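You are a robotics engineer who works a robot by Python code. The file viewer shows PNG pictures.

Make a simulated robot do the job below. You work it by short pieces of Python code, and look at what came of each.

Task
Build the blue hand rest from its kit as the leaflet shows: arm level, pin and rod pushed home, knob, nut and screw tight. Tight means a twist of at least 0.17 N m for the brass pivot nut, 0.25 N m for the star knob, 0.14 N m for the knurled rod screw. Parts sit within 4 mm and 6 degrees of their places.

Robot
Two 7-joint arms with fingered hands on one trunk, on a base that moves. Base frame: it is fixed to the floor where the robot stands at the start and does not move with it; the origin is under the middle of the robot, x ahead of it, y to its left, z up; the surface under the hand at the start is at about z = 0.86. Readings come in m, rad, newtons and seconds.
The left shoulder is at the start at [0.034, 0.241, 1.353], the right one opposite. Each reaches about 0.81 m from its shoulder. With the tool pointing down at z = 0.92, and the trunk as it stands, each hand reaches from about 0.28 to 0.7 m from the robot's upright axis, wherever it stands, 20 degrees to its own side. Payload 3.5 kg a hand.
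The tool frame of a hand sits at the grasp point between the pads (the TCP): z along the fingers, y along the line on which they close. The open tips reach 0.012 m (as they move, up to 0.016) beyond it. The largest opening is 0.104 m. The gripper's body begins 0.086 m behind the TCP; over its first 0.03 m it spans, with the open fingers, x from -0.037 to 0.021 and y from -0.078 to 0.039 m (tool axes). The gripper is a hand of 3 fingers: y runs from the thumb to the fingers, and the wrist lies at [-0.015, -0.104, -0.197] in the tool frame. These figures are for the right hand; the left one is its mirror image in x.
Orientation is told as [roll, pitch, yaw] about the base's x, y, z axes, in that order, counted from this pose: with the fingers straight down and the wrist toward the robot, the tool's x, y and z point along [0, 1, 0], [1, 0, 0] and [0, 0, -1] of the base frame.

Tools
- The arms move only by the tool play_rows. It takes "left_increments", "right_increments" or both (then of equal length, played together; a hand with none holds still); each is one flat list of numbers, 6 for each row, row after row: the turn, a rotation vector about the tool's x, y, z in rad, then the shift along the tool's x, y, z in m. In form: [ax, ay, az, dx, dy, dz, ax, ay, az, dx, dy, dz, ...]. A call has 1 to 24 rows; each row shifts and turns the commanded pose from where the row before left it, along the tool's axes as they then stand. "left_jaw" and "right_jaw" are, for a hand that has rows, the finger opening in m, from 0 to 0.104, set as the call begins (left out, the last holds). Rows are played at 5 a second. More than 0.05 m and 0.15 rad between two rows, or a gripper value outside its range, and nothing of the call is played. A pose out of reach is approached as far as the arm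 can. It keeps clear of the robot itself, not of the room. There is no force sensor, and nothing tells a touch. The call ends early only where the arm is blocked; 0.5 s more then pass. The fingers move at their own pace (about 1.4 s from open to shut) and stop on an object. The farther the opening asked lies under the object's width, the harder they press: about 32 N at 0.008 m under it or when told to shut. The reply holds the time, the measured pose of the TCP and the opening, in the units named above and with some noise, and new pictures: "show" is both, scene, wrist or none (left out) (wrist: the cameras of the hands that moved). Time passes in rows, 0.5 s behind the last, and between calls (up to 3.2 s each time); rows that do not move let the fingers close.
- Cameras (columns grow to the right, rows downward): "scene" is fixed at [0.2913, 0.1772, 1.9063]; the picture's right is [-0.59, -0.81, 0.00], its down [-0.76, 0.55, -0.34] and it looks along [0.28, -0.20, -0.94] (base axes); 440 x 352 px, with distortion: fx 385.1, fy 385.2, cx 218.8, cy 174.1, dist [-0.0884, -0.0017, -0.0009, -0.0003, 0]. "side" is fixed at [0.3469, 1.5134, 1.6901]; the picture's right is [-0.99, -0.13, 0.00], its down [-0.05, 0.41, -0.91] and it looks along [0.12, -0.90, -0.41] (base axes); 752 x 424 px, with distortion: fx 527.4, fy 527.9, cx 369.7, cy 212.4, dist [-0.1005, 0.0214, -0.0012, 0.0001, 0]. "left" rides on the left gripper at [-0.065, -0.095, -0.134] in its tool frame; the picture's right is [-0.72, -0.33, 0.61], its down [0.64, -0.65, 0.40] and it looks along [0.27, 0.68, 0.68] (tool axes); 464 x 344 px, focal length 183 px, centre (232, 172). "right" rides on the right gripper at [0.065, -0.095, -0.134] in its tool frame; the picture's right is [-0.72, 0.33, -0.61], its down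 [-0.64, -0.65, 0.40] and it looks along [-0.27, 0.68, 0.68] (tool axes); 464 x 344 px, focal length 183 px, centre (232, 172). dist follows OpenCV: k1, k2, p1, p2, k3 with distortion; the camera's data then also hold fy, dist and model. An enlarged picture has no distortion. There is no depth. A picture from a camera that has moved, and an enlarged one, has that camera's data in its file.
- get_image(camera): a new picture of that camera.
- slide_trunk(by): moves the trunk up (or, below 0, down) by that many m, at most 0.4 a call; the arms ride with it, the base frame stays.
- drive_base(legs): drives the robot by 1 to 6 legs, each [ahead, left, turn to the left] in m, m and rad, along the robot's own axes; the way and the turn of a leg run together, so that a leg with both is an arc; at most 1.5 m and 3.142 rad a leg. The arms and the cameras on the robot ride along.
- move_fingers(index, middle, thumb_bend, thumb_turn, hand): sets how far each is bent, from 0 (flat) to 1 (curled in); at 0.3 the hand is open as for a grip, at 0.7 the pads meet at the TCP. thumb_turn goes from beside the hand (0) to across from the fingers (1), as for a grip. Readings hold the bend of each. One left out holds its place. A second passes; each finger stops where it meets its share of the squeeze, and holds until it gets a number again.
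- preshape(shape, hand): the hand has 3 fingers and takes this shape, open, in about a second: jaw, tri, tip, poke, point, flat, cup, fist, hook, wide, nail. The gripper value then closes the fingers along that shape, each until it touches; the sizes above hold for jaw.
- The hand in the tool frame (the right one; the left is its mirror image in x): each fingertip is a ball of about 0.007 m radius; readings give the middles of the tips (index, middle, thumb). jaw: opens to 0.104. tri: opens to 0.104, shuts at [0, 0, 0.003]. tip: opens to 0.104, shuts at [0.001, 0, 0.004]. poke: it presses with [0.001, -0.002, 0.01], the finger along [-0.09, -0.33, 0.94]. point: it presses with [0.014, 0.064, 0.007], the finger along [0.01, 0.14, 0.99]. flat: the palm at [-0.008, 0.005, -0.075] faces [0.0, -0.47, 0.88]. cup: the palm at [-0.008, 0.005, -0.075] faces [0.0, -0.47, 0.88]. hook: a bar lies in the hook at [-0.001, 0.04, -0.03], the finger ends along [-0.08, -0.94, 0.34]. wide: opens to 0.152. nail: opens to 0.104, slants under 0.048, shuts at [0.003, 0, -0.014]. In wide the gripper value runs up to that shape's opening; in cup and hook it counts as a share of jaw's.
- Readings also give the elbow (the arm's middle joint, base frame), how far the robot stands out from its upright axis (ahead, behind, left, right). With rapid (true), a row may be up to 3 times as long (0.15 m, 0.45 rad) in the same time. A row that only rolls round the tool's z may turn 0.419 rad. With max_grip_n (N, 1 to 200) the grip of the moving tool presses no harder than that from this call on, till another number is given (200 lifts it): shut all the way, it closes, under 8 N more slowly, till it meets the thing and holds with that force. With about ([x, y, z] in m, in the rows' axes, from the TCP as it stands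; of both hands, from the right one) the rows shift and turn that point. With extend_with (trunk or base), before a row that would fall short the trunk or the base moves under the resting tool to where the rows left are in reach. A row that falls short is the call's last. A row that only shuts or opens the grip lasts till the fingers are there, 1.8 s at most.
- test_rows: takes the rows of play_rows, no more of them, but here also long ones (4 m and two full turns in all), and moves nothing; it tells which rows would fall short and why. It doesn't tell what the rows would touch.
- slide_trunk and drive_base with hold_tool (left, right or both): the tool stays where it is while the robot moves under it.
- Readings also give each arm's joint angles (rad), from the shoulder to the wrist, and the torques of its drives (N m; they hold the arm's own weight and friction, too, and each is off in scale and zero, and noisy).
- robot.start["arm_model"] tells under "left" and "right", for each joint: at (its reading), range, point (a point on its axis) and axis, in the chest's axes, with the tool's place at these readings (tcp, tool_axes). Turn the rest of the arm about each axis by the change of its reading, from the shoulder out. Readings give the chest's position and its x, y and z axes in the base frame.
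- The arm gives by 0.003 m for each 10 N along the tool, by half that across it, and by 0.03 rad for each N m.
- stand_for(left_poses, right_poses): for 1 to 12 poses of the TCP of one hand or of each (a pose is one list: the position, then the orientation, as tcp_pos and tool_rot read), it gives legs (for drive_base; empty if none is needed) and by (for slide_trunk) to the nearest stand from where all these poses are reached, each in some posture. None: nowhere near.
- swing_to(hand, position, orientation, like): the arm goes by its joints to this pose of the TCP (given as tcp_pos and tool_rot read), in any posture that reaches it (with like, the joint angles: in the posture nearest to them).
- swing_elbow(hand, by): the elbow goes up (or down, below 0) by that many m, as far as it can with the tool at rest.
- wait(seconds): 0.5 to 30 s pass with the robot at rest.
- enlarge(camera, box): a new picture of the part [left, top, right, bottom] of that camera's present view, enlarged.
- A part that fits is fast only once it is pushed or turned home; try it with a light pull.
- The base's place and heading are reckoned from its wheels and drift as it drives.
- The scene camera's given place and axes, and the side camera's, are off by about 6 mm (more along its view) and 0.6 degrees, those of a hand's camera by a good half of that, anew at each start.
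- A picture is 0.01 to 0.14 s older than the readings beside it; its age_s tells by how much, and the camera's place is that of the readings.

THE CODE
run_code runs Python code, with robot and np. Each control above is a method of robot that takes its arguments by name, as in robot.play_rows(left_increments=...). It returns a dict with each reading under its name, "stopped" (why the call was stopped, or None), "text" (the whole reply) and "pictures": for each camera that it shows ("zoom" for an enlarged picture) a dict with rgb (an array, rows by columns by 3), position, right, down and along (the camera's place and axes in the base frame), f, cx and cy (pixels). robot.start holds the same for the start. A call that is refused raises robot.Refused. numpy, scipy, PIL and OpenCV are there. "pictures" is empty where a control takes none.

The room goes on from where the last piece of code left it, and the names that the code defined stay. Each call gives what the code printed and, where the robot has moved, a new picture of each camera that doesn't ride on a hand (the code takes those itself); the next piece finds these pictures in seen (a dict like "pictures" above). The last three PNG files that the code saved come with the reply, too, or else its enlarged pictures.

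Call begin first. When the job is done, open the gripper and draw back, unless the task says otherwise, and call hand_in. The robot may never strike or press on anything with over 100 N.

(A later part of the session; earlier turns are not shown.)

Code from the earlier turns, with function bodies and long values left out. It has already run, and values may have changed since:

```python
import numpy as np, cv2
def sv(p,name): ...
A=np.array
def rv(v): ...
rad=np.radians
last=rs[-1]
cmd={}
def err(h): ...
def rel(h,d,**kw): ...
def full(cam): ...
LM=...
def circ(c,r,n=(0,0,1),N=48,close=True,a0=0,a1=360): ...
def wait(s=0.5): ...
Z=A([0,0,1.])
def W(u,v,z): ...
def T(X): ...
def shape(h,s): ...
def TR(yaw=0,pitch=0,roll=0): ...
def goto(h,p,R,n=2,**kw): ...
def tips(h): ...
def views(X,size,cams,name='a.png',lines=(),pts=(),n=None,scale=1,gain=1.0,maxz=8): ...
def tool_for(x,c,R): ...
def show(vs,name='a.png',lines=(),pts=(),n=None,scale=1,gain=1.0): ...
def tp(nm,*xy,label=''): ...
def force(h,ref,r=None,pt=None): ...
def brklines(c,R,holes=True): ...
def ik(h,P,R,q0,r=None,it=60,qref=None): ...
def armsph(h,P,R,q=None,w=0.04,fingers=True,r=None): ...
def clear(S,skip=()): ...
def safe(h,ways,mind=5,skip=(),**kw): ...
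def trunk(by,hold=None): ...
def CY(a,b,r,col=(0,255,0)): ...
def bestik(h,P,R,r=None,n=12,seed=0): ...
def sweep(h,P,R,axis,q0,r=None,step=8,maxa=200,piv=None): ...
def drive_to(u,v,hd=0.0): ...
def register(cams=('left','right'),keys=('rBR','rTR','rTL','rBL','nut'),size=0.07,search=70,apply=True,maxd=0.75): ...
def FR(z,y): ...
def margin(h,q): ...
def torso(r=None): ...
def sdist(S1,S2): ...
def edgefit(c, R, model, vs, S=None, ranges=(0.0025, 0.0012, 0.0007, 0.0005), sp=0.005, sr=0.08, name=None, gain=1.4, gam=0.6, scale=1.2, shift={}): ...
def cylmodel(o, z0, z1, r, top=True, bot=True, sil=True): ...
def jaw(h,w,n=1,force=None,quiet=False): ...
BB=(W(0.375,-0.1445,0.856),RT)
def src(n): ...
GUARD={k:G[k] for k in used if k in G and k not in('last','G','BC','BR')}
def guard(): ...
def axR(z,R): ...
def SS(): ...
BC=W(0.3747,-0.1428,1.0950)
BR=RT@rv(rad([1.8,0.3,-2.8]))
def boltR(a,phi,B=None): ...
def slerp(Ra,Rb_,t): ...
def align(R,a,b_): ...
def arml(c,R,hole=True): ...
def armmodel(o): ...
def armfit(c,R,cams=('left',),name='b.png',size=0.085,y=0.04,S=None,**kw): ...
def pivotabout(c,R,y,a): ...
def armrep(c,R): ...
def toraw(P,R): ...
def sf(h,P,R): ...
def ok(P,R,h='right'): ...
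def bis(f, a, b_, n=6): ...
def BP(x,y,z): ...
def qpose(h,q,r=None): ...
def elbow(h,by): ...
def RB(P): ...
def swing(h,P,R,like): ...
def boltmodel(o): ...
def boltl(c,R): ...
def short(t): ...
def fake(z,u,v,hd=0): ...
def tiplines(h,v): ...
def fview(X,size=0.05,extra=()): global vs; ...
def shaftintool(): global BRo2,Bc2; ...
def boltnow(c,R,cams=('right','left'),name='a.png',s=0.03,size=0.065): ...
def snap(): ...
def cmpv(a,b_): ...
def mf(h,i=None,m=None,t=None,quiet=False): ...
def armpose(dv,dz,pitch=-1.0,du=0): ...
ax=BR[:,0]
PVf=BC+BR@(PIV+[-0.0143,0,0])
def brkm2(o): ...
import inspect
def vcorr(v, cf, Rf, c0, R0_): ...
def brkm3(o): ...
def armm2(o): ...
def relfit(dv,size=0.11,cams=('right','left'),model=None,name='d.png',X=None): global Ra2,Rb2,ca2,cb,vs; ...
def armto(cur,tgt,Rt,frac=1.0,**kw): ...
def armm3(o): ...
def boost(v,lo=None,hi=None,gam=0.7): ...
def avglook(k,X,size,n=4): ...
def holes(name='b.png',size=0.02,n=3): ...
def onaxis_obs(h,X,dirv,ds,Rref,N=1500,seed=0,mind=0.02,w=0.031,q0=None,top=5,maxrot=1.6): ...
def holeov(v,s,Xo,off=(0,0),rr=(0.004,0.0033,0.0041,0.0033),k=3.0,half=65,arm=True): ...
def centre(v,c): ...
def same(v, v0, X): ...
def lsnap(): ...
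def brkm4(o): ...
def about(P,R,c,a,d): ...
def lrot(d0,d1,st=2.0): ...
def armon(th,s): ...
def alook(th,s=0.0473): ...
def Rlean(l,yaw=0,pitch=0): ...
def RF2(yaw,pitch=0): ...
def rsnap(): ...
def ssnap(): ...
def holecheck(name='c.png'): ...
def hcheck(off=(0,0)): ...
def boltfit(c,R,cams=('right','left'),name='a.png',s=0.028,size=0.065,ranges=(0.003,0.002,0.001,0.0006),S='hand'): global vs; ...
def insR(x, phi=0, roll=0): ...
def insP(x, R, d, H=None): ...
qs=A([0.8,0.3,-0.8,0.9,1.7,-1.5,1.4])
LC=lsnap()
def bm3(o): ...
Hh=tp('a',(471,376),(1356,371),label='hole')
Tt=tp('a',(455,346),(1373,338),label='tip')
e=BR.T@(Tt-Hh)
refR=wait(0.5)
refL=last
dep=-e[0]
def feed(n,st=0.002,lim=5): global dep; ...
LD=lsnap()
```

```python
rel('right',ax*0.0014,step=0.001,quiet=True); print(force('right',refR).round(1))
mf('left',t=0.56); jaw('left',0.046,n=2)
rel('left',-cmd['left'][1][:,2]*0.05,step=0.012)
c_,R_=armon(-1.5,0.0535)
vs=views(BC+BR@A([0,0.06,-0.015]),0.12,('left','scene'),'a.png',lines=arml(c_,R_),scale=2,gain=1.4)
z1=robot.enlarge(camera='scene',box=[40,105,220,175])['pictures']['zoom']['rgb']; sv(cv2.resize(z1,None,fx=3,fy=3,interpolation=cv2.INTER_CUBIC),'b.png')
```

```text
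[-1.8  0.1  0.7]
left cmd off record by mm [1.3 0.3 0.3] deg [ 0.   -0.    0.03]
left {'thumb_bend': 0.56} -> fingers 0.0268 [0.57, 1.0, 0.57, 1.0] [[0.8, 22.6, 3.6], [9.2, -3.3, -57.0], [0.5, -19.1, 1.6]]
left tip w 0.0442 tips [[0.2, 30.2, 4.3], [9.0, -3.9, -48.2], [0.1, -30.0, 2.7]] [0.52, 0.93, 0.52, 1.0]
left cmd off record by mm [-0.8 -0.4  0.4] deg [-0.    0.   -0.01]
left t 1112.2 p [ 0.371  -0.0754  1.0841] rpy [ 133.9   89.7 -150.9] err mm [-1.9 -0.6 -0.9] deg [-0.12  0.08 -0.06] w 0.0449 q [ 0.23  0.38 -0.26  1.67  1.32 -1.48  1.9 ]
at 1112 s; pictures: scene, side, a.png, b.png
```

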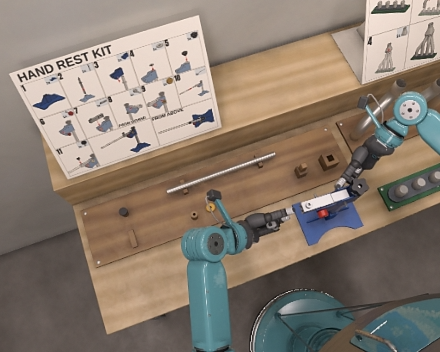

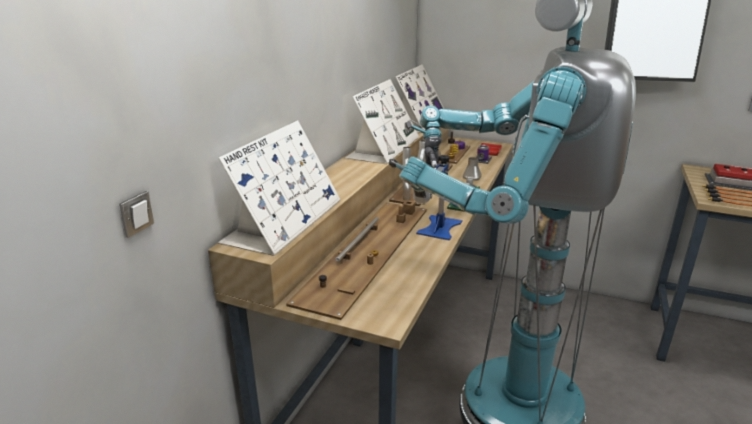

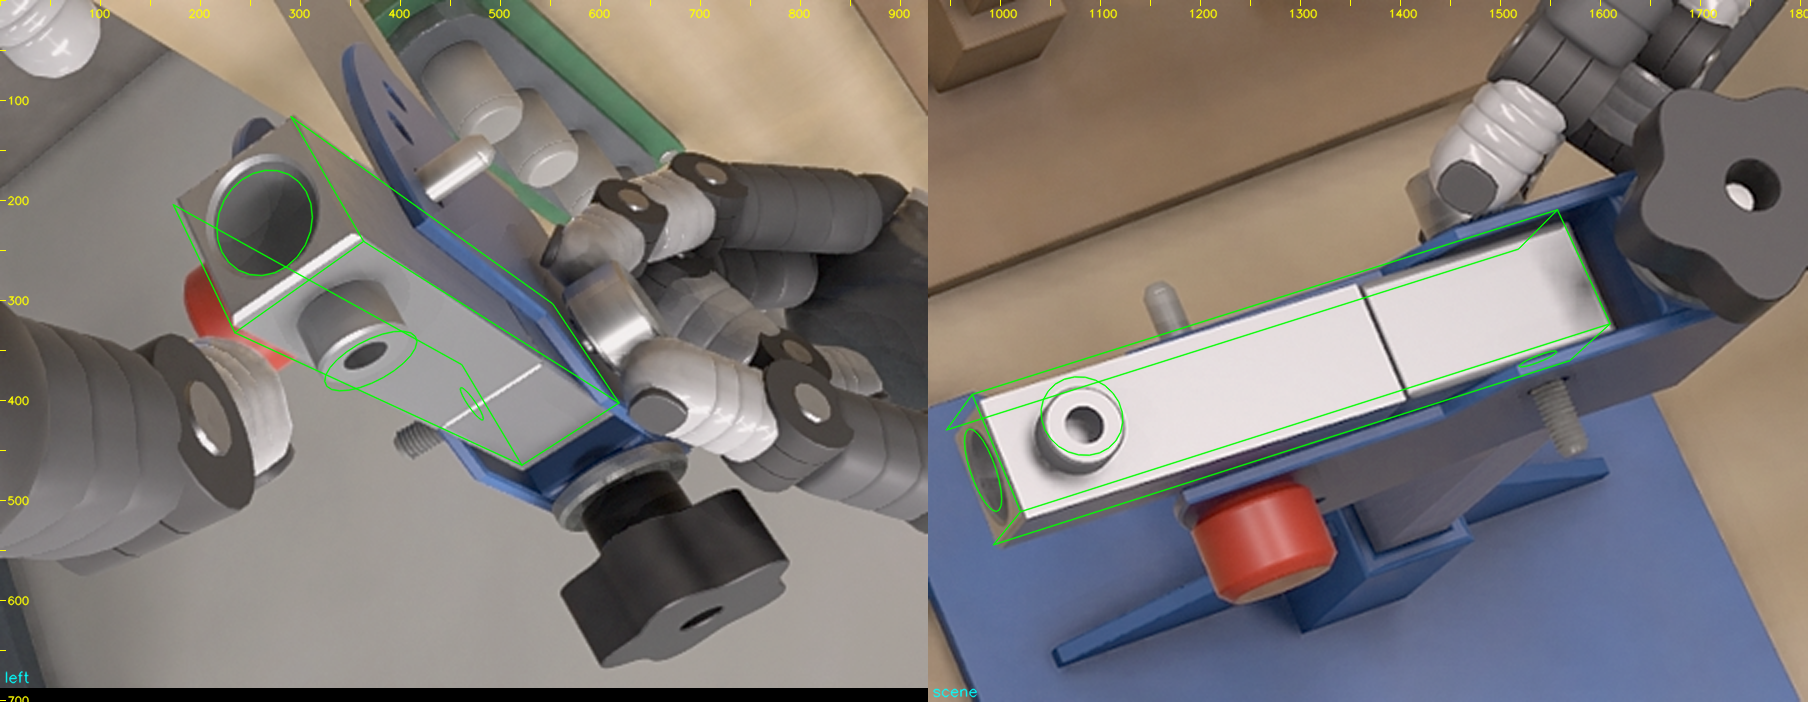

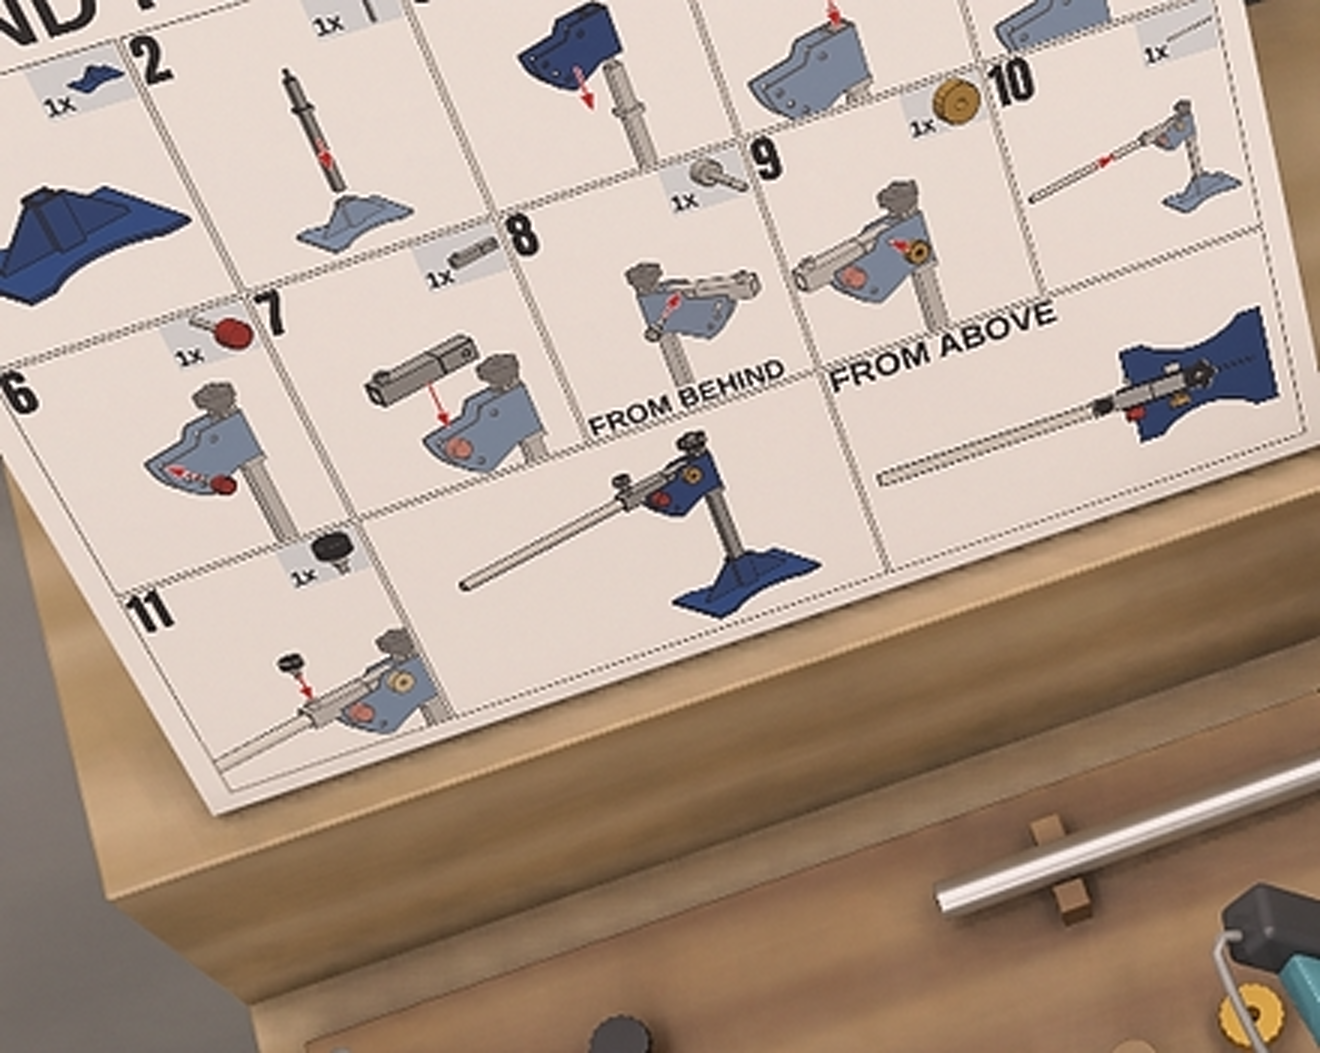

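```python
rel('right',ax*0.0005,quiet=True)
mf('right',t=0.59); jaw('right',0.032,n=2)
Pright_hold=cmd['right']
safe('right',[(cmd['right'][0]+ax*0.012,cmd['right'][1]),(cmd['right'][0]+ax*0.035+W(0,-0.03,0.01),cmd['right'][1])],mind=-20,step=0.01)
vs=views(BC+BR@A([0,0.04,-0.015]),0.08,('left','right','scene'),'a.png',scale=1.4,gain=1.4)
```

```text
right cmd off record by mm [-1.8 -0.  -1.5] deg [-0.01  0.06 -0.06]
right {'thumb_bend': 0.59} -> fingers 0.0255 [0.63, 1.0, 0.6, 1.0] [[0.5, 15.0, 4.1], [-9.0, -2.9, -57.8], [0.5, -25.8, 3.3]]
right tip w 0.0367 tips [[0.1, 26.9, 3.6], [-8.8, -3.9, -47.9], [-0.3, -24.0, 3.9]] [0.55, 0.93, 0.57, 1.0]
right cmd off record by mm [ 0.9 -0.2  0.3] deg [ 0.08 -0.07  0.05]
clear [(9, ('fingers', 'knobtop'), '1/3'), (12, ('fingers', 'brk'), '1/3'), (14, ('fingers', 'armtop'), '1/3')] ik err 0.0 q [ 0.82  0.32 -0.61  0.99  1.39 -1.75  1.53]
right t 1116.7 p [ 0.3811 -0.2579  1.0934] rpy [ -24.6   80.  -103.5] err mm [ 0.5 -0.7  0.3] deg [ 0.08 -0.25 -0.15] w 0.0329 q [ 0.82  0.32 -0.61  1.    1.39 -1.75  1.53]
at 1117 s; pictures: scene, side, a.png
```

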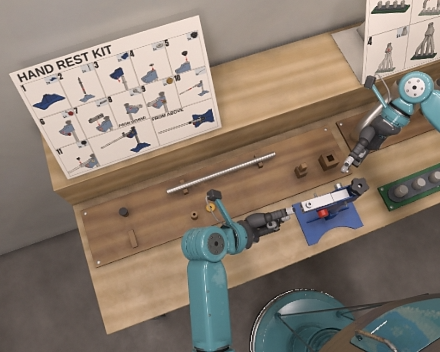

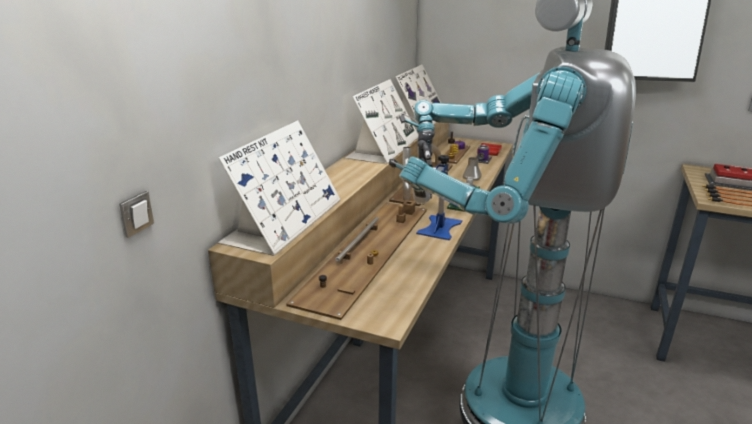

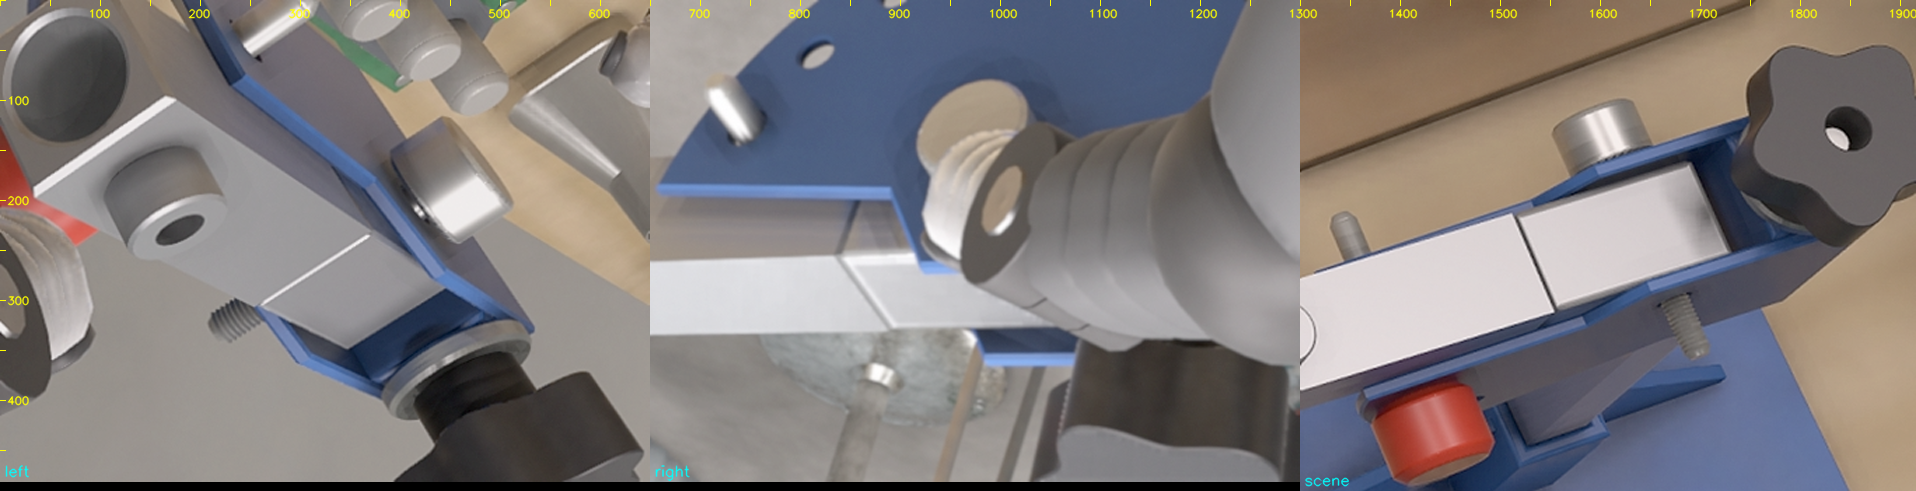

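```python
Pn=PVf-ax*0.013
def RL_(roll): # left axial at the front; roll 0: y=-v (wrist on the left); + = clockwise as seen by the robot (tightens)
    return rv(ax*rad(roll))@FR(T(ax),[0,-1,0])
def rollrange(r,seed=0):
    best=None
    qs=bestik('left',Pn,RL_(0),r,6,seed)
    for q in qs[:4]:
        lo,hi=sweep('left',Pn,RL_(0),ax,q,r,step=10,maxa=170)
        # clearance to torso along the sweep
        res={}
        for s,lim in((-1,lo),(1,hi)):
            qq=q
            for a in range(0,lim+s,s*10):
                qq,e=ik('left',Pn,RL_(a),qq,r,40); S=armsph('left',Pn,RL_(a),qq,0.03,r=r)
                res[a]=(sdist(np.concatenate([S[k] for k in S if k!='upper']),torso(r)),clear({k:S[k] for k in S if k!='fingers'})[0][0]/1000,margin('left',qq),qq)
        okA=[a for a in sorted(res) if res[a][0]>0.0 and res[a][1]>0.015]
        if 0 not in okA: continue
        lo=hi=0
        while lo-10 in okA: lo-=10
        while hi+10 in okA: hi+=10
        if best is None or hi-lo>best[1]-best[0]: best=(lo,hi,q.round(2).tolist())
    return best
def Rhold(a,phi): return boltR(a,phi)
Ph=Hh+ax*0.0085
def holdok(r):
    out=[]
    for a,phi in ((10,15),(20,15),(20,35),(30,35),(10,35),(15,60)):
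        R=Rhold(a,phi); q,e=ik('right',Ph+ax*0.01,R,qs,r,100)
        if e<5e-4 and q[3]>0.3: out.append((a,phi,round(q[3],2)))
    return out
for u in (-0.06,-0.09,-0.12):
  for v in (-0.15,-0.065):
    for z in (1.36,1.43,1.52):
        r=fake(z,u,v,0); print(u,v,z,rollrange(r),holdok(r))
```

```text
-0.06 -0.15 1.36 (-160, 150, [0.85, 0.72, -1.8, 2.13, -1.08, -0.93, 0.3]) [(10, 15, np.float64(1.42)), (20, 15, np.float64(1.2)), (20, 35, np.float64(1.13)), (30, 35, np.float64(0.81)), (10, 35, np.float64(1.36)), (15, 60, np.float64(0.95))]
-0.06 -0.15 1.43 (-130, 150, [0.75, 0.63, -1.84, 1.86, -1.29, -0.92, 0.53]) [(10, 15, np.float64(1.22)), (20, 15, np.float64(0.97)), (20, 35, np.float64(0.94)), (30, 35, np.float64(0.47)), (10, 35, np.float64(1.21)), (15, 60, np.float64(0.76))]
-0.06 -0.15 1.52 (-60, 170, [0.65, 0.47, -1.9, 1.44, -1.51, -0.99, 0.85]) [(10, 15, np.float64(0.83)), (20, 35, np.float64(0.39)), (10, 35, np.float64(0.89))]
-0.06 -0.065 1.36 (-120, 130, [0.93, 0.41, -1.88, 1.99, -0.92, -1.09, 0.22]) [(10, 15, np.float64(1.48)), (20, 15, np.float64(1.28)), (20, 35, np.float64(1.28)), (30, 35, np.float64(1.02)), (10, 35, np.float64(1.49)), (15, 60, np.float64(1.23))]
-0.06 -0.065 1.43 (-90, 140, [0.81, 0.35, -1.92, 1.73, -1.11, -1.04, 0.43]) [(10, 15, np.float64(1.3)), (20, 15, np.float64(1.06)), (20, 35, np.float64(1.12)), (30, 35, np.float64(0.8)), (10, 35, np.float64(1.35)), (15, 60, np.float64(1.09))]
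-0.06 -0.065 1.52 (-40, 140, [0.67, 0.22, -1.96, 1.3, -1.34, -1.02, 0.75]) [(10, 15, np.float64(0.93)), (20, 15, np.float64(0.54)), (20, 35, np.float64(0.75)), (10, 35, np.float64(1.07)), (15, 60, np.float64(0.77))]
-0.09 -0.15 1.36 (-170, 160, [0.85, 0.71, -1.72, 2.06, -1.06, -0.84, 0.33]) [(10, 15, np.float64(1.23)), (20, 15, np.float64(0.97)), (20, 35, np.float64(0.88)), (10, 35, np.float64(1.17)), (15, 60, np.float64(0.64))]
-0.09 -0.15 1.43 (-140, 160, [0.75, 0.62, -1.76, 1.79, -1.3, -0.84, 0.58]) [(10, 15, np.float64(1.01)), (20, 15, np.float64(0.66)), (20, 35, np.float64(0.61)), (10, 35, np.float64(0.99))]
-0.09 -0.15 1.52 (-60, 170, [0.66, 0.45, -1.85, 1.36, -1.54, -0.92, 0.92]) [(10, 15, np.float64(0.41)), (10, 35, np.float64(0.54))]
-0.09 -0.065 1.36 (-130, 140, [0.93, 0.42, -1.8, 1.92, -0.91, -0.99, 0.25]) [(10, 15, np.float64(1.31)), (20, 15, np.float64(1.07)), (20, 35, np.float64(1.07)), (30, 35, np.float64(0.72)), (10, 35, np.float64(1.31)), (15, 60, np.float64(1.01))]
-0.09 -0.065 1.43 (-90, 170, [0.81, 0.35, -1.84, 1.66, -1.13, -0.94, 0.47]) [(10, 15, np.float64(1.1)), (20, 15, np.float64(0.8)), (20, 35, np.float64(0.86)), (10, 35, np.float64(1.16)), (15, 60, np.float64(0.84))]
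-0.09 -0.065 1.52 (-40, 130, [0.68, 0.2, -1.9, 1.21, -1.38, -0.95, 0.82]) [(10, 15, np.float64(0.62)), (10, 35, np.float64(0.82))]
-0.12 -0.15 1.36 (-170, 170, [0.84, 0.69, -1.63, 1.97, -1.05, -0.74, 0.36]) [(10, 15, np.float64(1.02)), (20, 15, np.float64(0.64)), (20, 35, np.float64(0.47)), (10, 35, np.float64(0.94))]
-0.12 -0.15 1.43 (-130, 170, [0.75, 0.6, -1.69, 1.71, -1.33, -0.75, 0.64]) [(10, 15, np.float64(0.73)), (10, 35, np.float64(0.7))]
-0.12 -0.15 1.52 (-50, 160, [0.67, 0.42, -1.79, 1.27, -1.59, -0.86, 1.01]) []
-0.12 -0.065 1.36 (-130, 150, [0.92, 0.41, -1.73, 1.84, -0.91, -0.88, 0.27]) [(10, 15, np.float64(1.1)), (20, 15, np.float64(0.78)), (20, 35, np.float64(0.78)), (10, 35, np.float64(1.11)), (15, 60, np.float64(0.72))]
-0.12 -0.065 1.43 (-90, 160, [0.81, 0.34, -1.77, 1.57, -1.15, -0.85, 0.52]) [(10, 15, np.float64(0.85)), (20, 35, np.float64(0.42)), (10, 35, np.float64(0.92)), (15, 60, np.float64(0.36))]
-0.12 -0.065 1.52 (-30, 130, [0.7, 0.17, -1.85, 1.11, -1.44, -0.88, 0.91]) [(10, 35, np.float64(0.31))]
at 1117 s; pictures: none, as the robot has not moved
```

```python
RfL=cmd['left'][1]
wl=[(W(.40,.12,1.10),RfL),(W(.46,.19,1.10),slerp(RfL,TR(0),0.5)),(W(.52,.24,1.06),TR(0))]
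safe('left',wl,step=0.03,ang=0.12)
wr=[(W(.45,-.20,1.13),cmd['right'][1]),(W(.45,-.22,1.16),boltR(15,15))]
safe('right',wr,step=0.03)
shape('left','tri')
for w in (0.04,0.03,0.024): jaw('left',w,n=4,force=200)
vs={'left':full('left')}; show(vs,'a.png',scale=2)
```

```text
clear [(44, ('fingers', 'armover'), '1/23'), (76, ('fingers', 'armtop'), '1/23'), (79, ('fingers', 'nose'), '1/23')] ik err 0.0 q [ 0.63  0.73 -0.7   1.57  0.58 -1.1   0.56]
left t 1121.4 p [0.5646 0.0969 1.0603] rpy [  0.2  -0.1 -15.1] err mm [0.1 0.3 0.3] deg [ 0.21 -0.11 -0.02] w 0.0449 q [ 0.63  0.72 -0.69  1.58  0.58 -1.11  0.56]
clear [(33, ('fingers', 'knobtop'), '1/7'), (39, ('fingers', 'brk'), '1/7'), (46, ('fingers', 'posttop'), '1/7')] ik err 0.0 q [ 0.76  0.53 -0.46  1.32  1.45 -1.79  1.84]
right t 1123.2 p [ 0.3764 -0.3288  1.1599] rpy [ -15.9   76.7 -108.9] err mm [-0.9  0.7 -0.1] deg [-0.11 -0.1  -0.17] w 0.0329 q [ 0.78  0.57 -0.54  1.33  1.51 -1.74  1.85]
left tri w 0.0408 tips [[-7.3, 27.0, 4.0], [9.1, 27.9, 4.1], [-0.1, -27.8, 3.1]] [0.55, 0.55, 0.53, 1.0]
left tri w 0.031 tips [[-8.4, 22.0, 4.1], [8.8, 22.1, 3.5], [0.3, -23.4, 2.6]] [0.59, 0.59, 0.58, 1.0]
left tri w 0.0229 tips [[-8.3, 19.3, 4.2], [9.5, 19.5, 3.9], [0.0, -19.2, 2.9]] [0.61, 0.61, 0.62, 1.0]
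at 1129 s; pictures: scene, side, a.png
```

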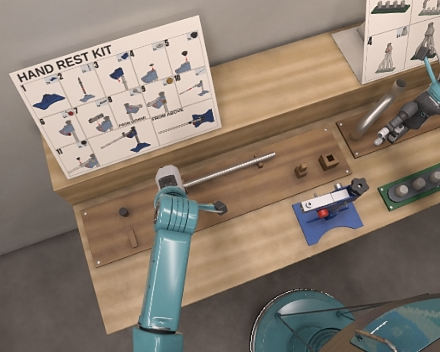

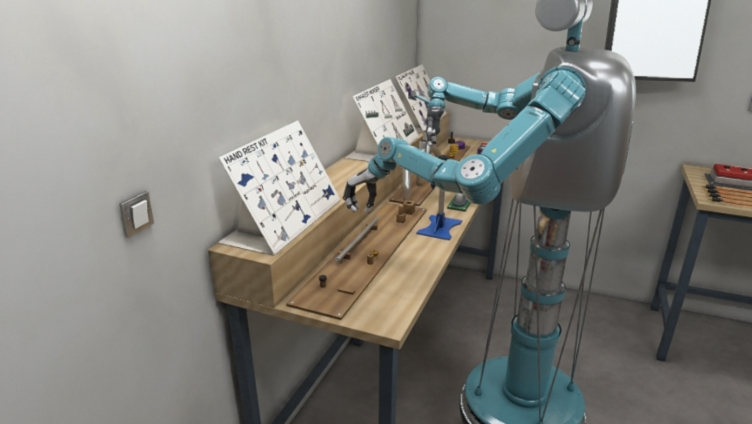

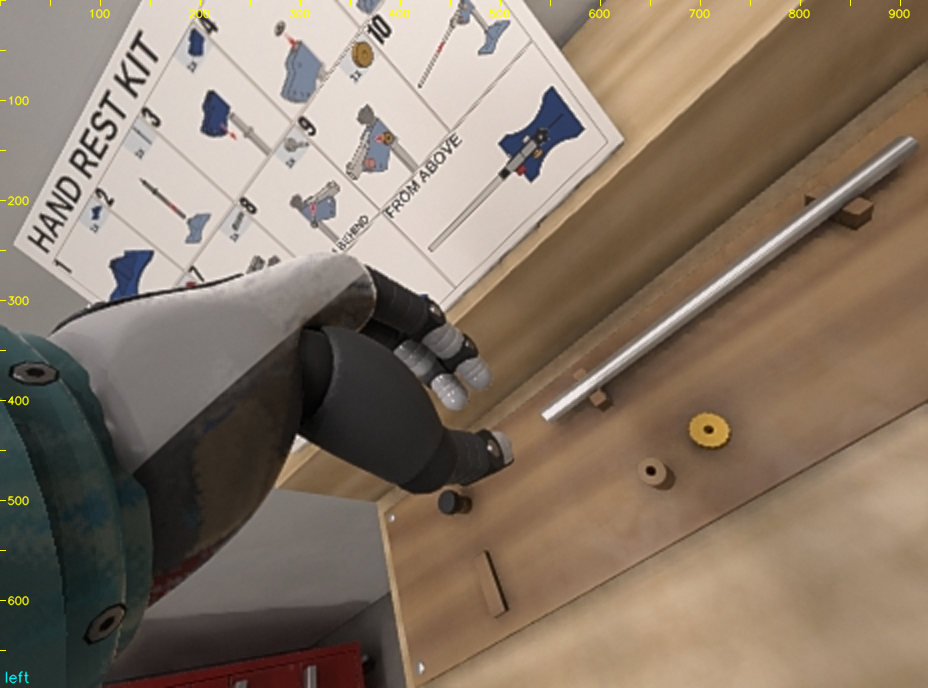

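```python
za=robot.enlarge(camera='left',box=[140,10,240,95])['pictures']['zoom']['rgb']; zb_=robot.enlarge(camera='left',box=[230,35,310,100])['pictures']['zoom']['rgb']
sv(np.hstack([cv2.resize(z,(int(z.shape[1]*700/z.shape[0]),700),interpolation=cv2.INTER_CUBIC) for z in (za,zb_)]),'b.png')
drive_to(-0.075,-0.15,0.4); trunk(-0.05)
ob=register()
vs=views(W(.5085,.161,.87),0.05,('left','side'),'a.png',scale=1.5,gain=1.3)
```

```text
left cmd re-synced by mm [-3.9 -1.6 -1. ] deg [0. 0. 0.] from reading mm [ 0.2  0.6 -0.6]
right cmd re-synced by mm [-1.2 -1.8  0.4] deg [0. 0. 0.] from reading mm [ 2.2  0.3 -0.2]
base at [-0.073 -0.144  0.   ] 0.3
chest [-0.0975, -0.1219, 1.3795]
Traceback (most recent call last):
  File "code279", line 4, in <module>
    ob=register()
  File "code65", line 38, in register
    uv,i=findcirc(v,LM[k],LC[k][0],w=LC[k][1],search=search)
                          ~~^^^
IndexError: only integers, slices (`:`), ellipsis (`...`), numpy.newaxis (`None`) and integer or boolean arrays are valid indices
at 1131 s; pictures: scene, side, b.png
```

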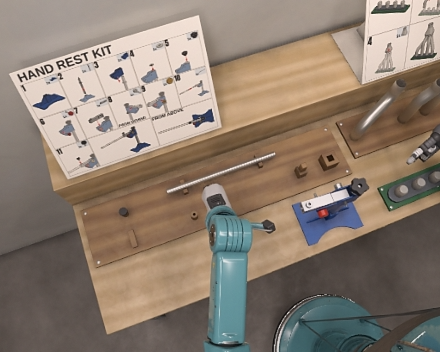

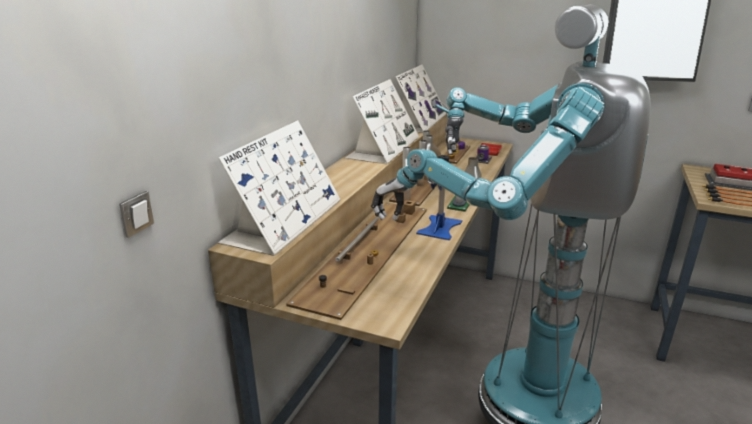

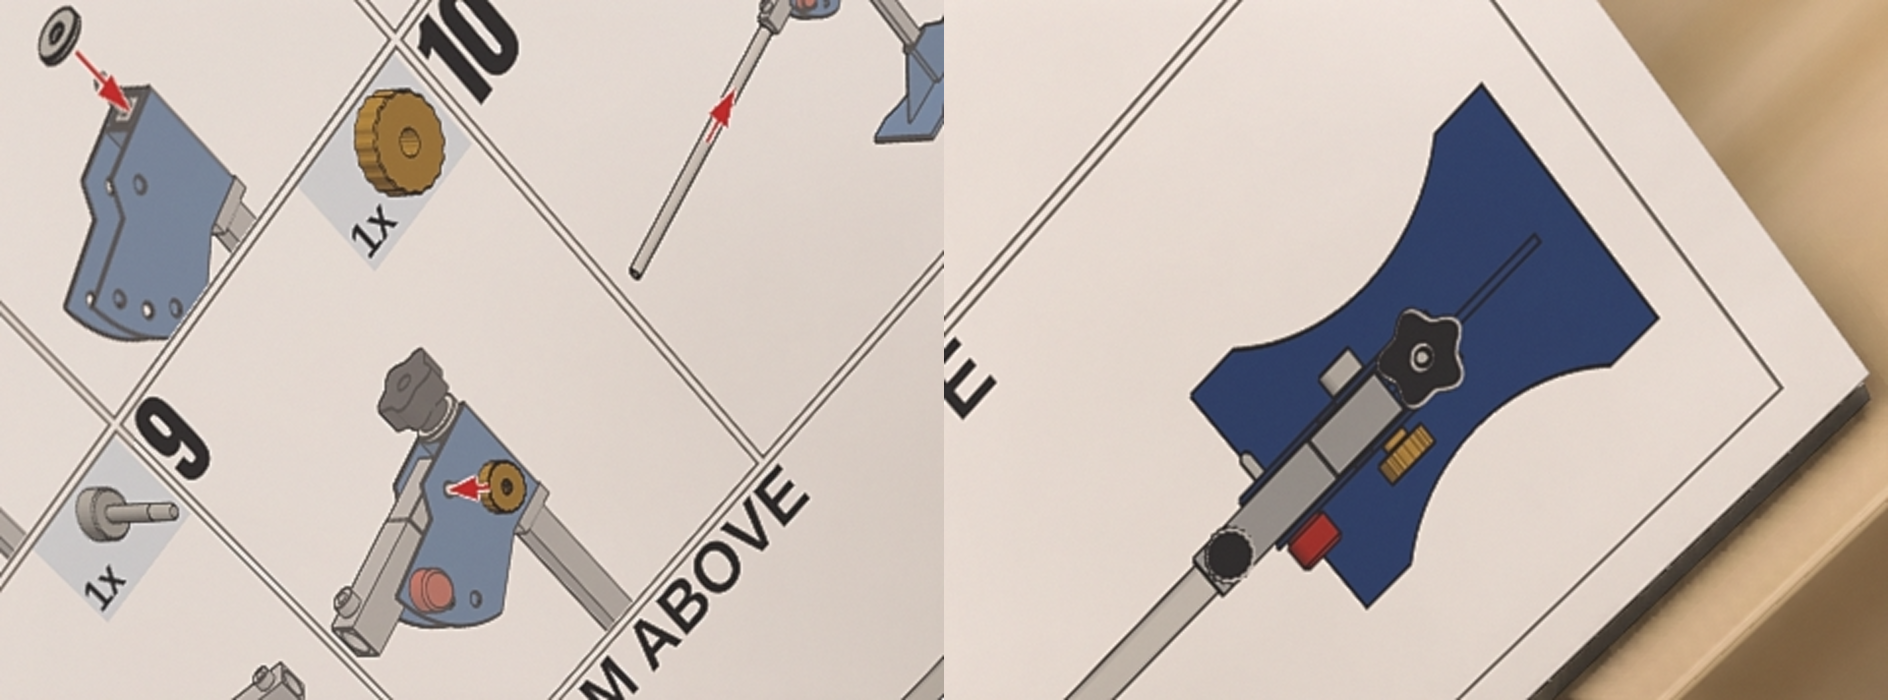

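```python
import linecache,re
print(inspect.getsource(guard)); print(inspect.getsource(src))
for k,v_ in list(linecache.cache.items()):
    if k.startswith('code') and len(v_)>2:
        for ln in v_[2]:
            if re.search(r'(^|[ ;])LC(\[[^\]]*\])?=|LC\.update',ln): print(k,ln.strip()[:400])
try: guard()
except Exception as e: print(e)
```

```text
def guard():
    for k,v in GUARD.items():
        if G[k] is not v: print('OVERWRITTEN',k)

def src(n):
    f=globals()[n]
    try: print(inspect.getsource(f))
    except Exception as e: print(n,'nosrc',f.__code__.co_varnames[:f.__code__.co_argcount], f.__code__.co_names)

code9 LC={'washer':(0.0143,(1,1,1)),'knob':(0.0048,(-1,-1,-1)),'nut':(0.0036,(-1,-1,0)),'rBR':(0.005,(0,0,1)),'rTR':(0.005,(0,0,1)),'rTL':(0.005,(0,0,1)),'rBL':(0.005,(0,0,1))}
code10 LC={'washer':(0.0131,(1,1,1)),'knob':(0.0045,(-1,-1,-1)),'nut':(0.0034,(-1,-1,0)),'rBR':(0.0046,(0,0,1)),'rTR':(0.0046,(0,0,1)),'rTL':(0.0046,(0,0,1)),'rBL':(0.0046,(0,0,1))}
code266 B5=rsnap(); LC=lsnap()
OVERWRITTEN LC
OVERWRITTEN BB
at 1131 s; pictures: none, as the robot has not moved
```

```python
LC=GUARD['LC']; GUARD['BB']=BB
ob=register()
vs=views(W(.5085,.161,.87),0.05,('left','side'),'a.png',scale=1.5,gain=1.3)
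vs2=views(BC+BR@A([0,0.04,-0.015]),0.12,('left','right'),'b.png',lines=brklines(BC,BR),scale=2,gain=1.3)
print(T(LM['nut']))
```

```text
register mm [-0.5 -0. ] deg 0.08 [('left', 'rTL', np.float64(0.5)), ('left', 'rBL', np.float64(0.2)), ('left', 'nut', np.float64(0.7)), ('right', 'rBR', np.float64(0.3)), ('right', 'rTR', np.float64(0.7)), ('right', 'nut', np.float64(1.4))]
[0.5085 0.161  0.8761]
at 1131 s; pictures: a.png, b.png
```

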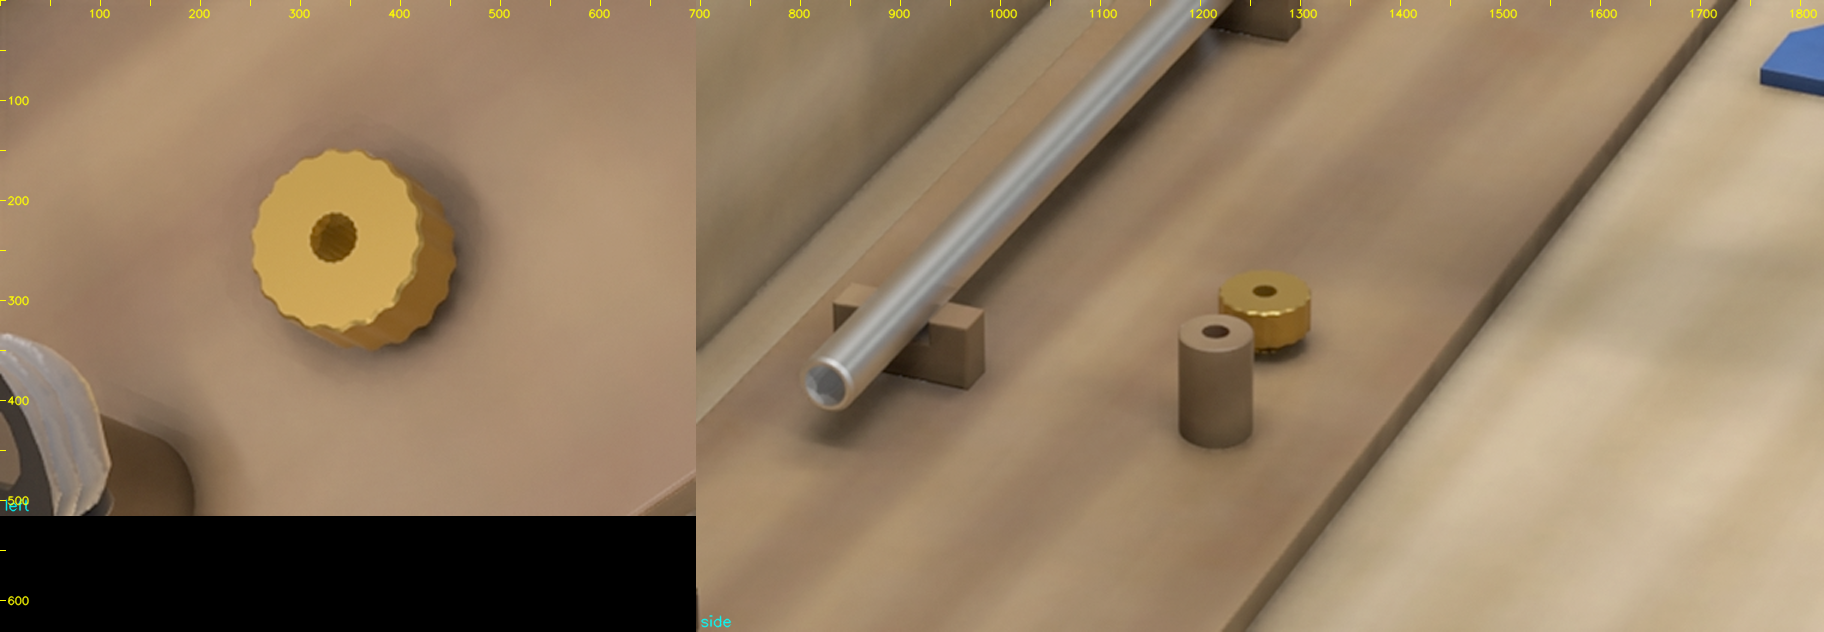

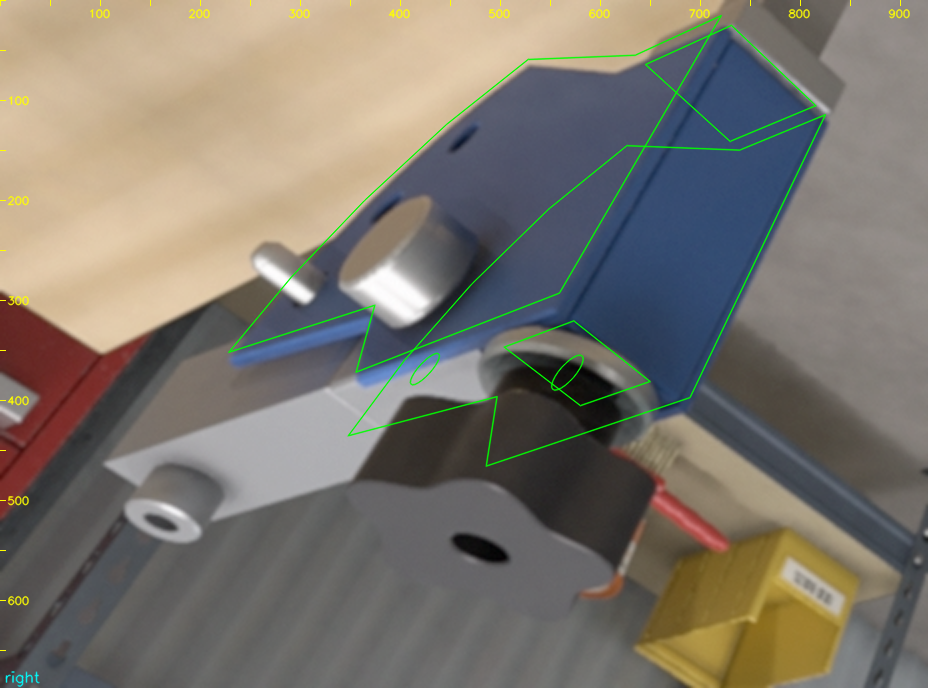

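```python
NR,NT=0.0120,0.0105
def nutm(o,r=None,t=None):
    # origin: outer face centre, z toward the hub
    r=r or NR; t=t or NT
    L=cylmodel(o,0.0004,t-0.0004,r)
    if o[2]<0: L.append(circ((0,0,0),0.0034,(0,0,1),20))
    return L
def nutl(c,R): return [CY(c,c+R[:,2]*NT,NR),CY(c+R[:,2]*NT,c+R[:,2]*0.016,0.0055),circ(c,0.0034,R[:,2],20)]
cn,Rn=LM['nut'].copy(),TR(0)
cn,Rn=edgefit(cn,Rn,nutm,vs,None,ranges=(0.0015,0.001,0.0006),sr=0.003,name='a.png',scale=1.5); print(T(cn).round(4))
nut_in=(A([0,0.0011,-0.0018]),np.eye(3))
Pk,Rk=tool_for(nut_in,cn,TR(0))
safe('left',[(Pk+Z*0.04,Rk)],jaw=0.038,step=0.025); goto('left',Pk+Z*0.012,Rk,step=0.012)
vs=views(cn,0.06,('left','side'),'b.png',lines=nutl(cn,Rn),pts=tips('left'),scale=1.5,gain=1.3)
```

```text
[0.5086 0.1603 0.8757]
clear [(29, ('fingers', 'nut'), '6/6'), (30, ('fingers', 'pinholder'), '6/6'), (43, ('fingers', 'mat'), '6/6')] ik err 0.0 q [ 0.64  0.44 -0.55  1.05  0.48 -0.84  0.27]
left t 1132.9 p [0.5285 0.0233 0.9139] rpy [  0.1   0.1 -15. ] err mm [-3.2  0.5  0. ] deg [0.13 0.03 0.07] w 0.0355 q [ 0.62  0.44 -0.55  1.08  0.47 -0.85  0.27]
left at [0.5073 0.1603 0.886 ] off mm [-0.2  0.   0.1] deg [ 0.11 -0.01  0.14] q [ 0.64  0.39 -0.56  0.93  0.48 -0.74  0.23]
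at 1134 s; pictures: scene, side, a.png, b.png
```

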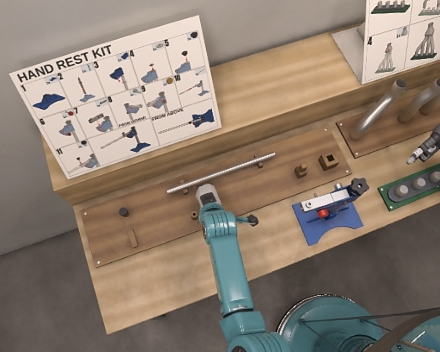

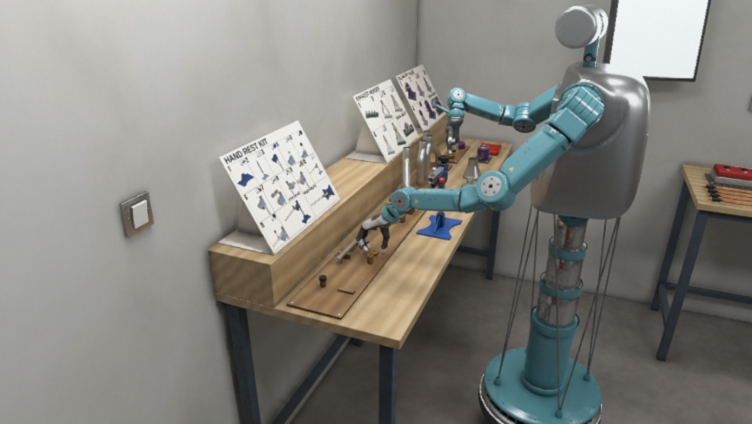

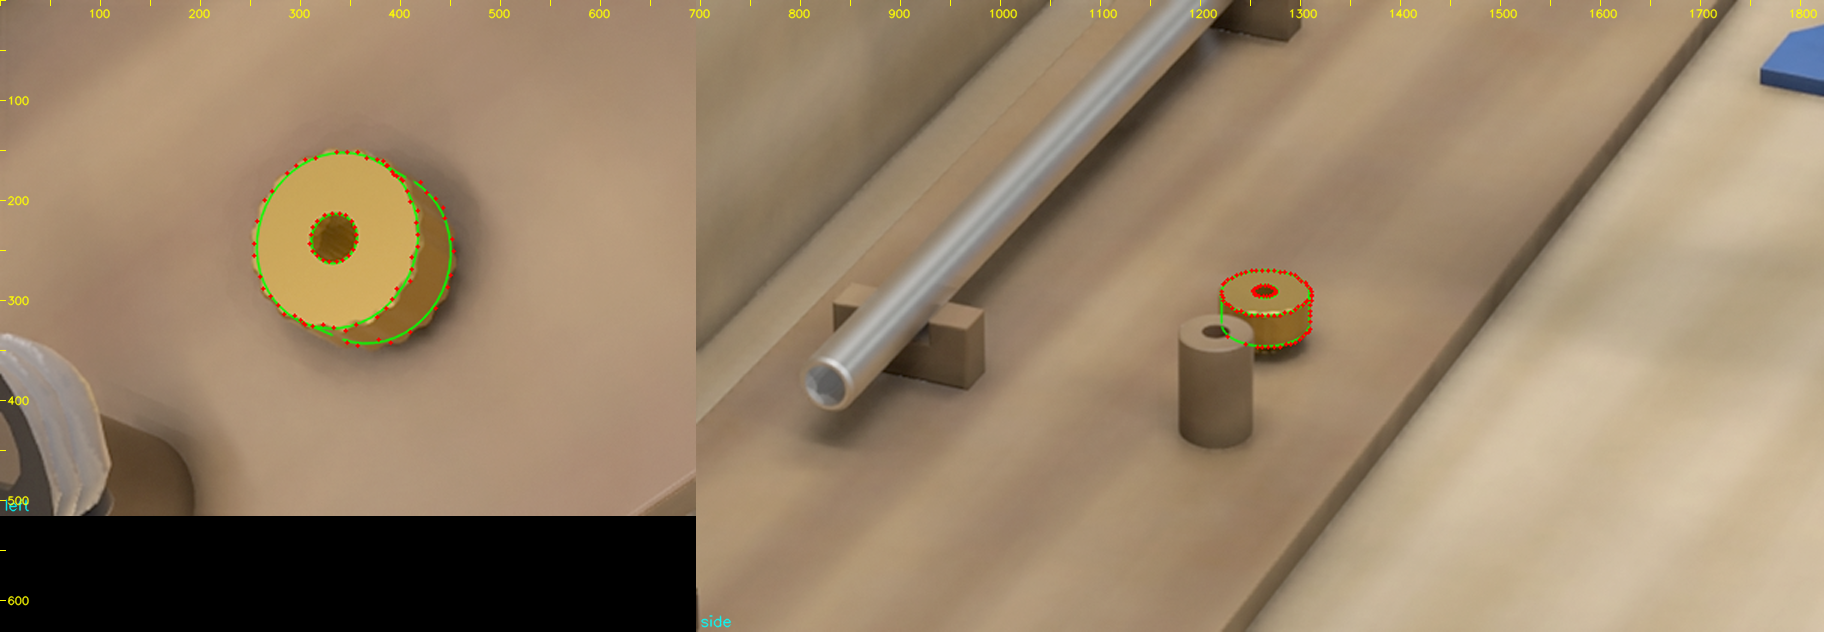

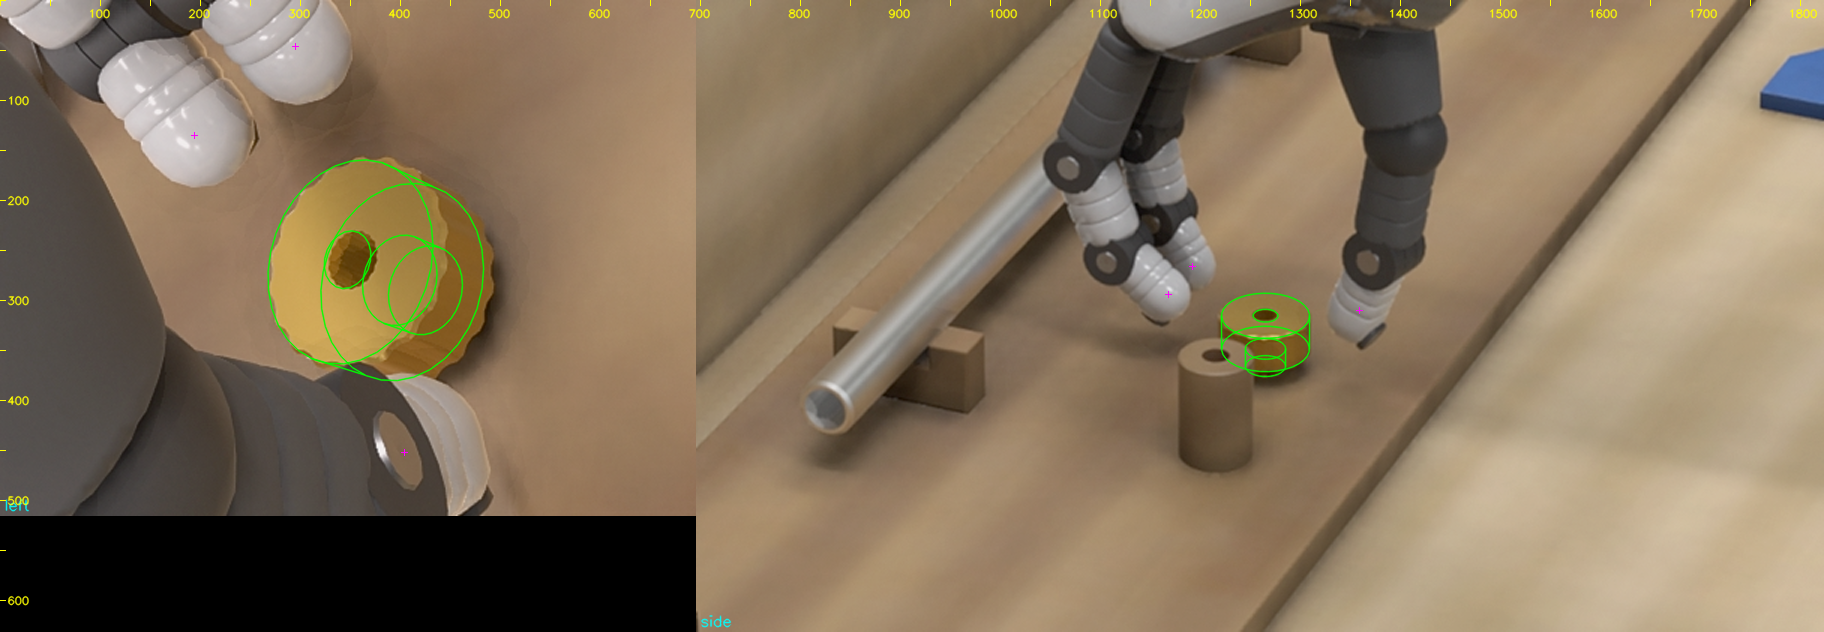

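```python
cn2,Rn2=edgefit(cn,Rn,nutm,{'left':vs['left']},SS(),ranges=(0.001,0.0006),sp=A([.002,.002,.0002]),sr=0.002); print((T(cn2-cn)*1000).round(2))
Pk=Pk+(cn2-cn)
goto('left',Pk,Rk,step=0.006)
jaw('left',0.028,n=2); jaw('left',0.021,n=4); wait(0.5)
print(last['left_bend'],last['left_width'])
vs=views(cn,0.05,('left','side'),'b.png',lines=nutl(cn2,Rn),pts=tips('left'),scale=1.5,gain=1.3)
```

```text
[-2.63 -2.13  3.38]
left at [0.5052 0.158  0.8779] off mm [ 0.3 -0.2  0.6] deg [ 0.14 -0.05  0.14] q [ 0.63  0.38 -0.56  0.92  0.47 -0.72  0.23]
left tri w 0.0275 tips [[-9.0, 21.0, 4.0], [8.7, 20.8, 4.1], [0.0, -20.6, 3.4]] [0.59, 0.59, 0.6, 1.0]
left cmd off record by mm [0.5 0.3 0.9] deg [0.11 0.06 0.19]
left tri w 0.0241 tips [[-7.7, 16.8, 2.7], [9.9, 18.2, 3.4], [-0.1, -15.9, 1.4]] [0.63, 0.62, 0.61, 1.0]
[0.63, 0.62, 0.62, 1.0] 0.0214
at 1138 s; pictures: scene, side, b.png
```

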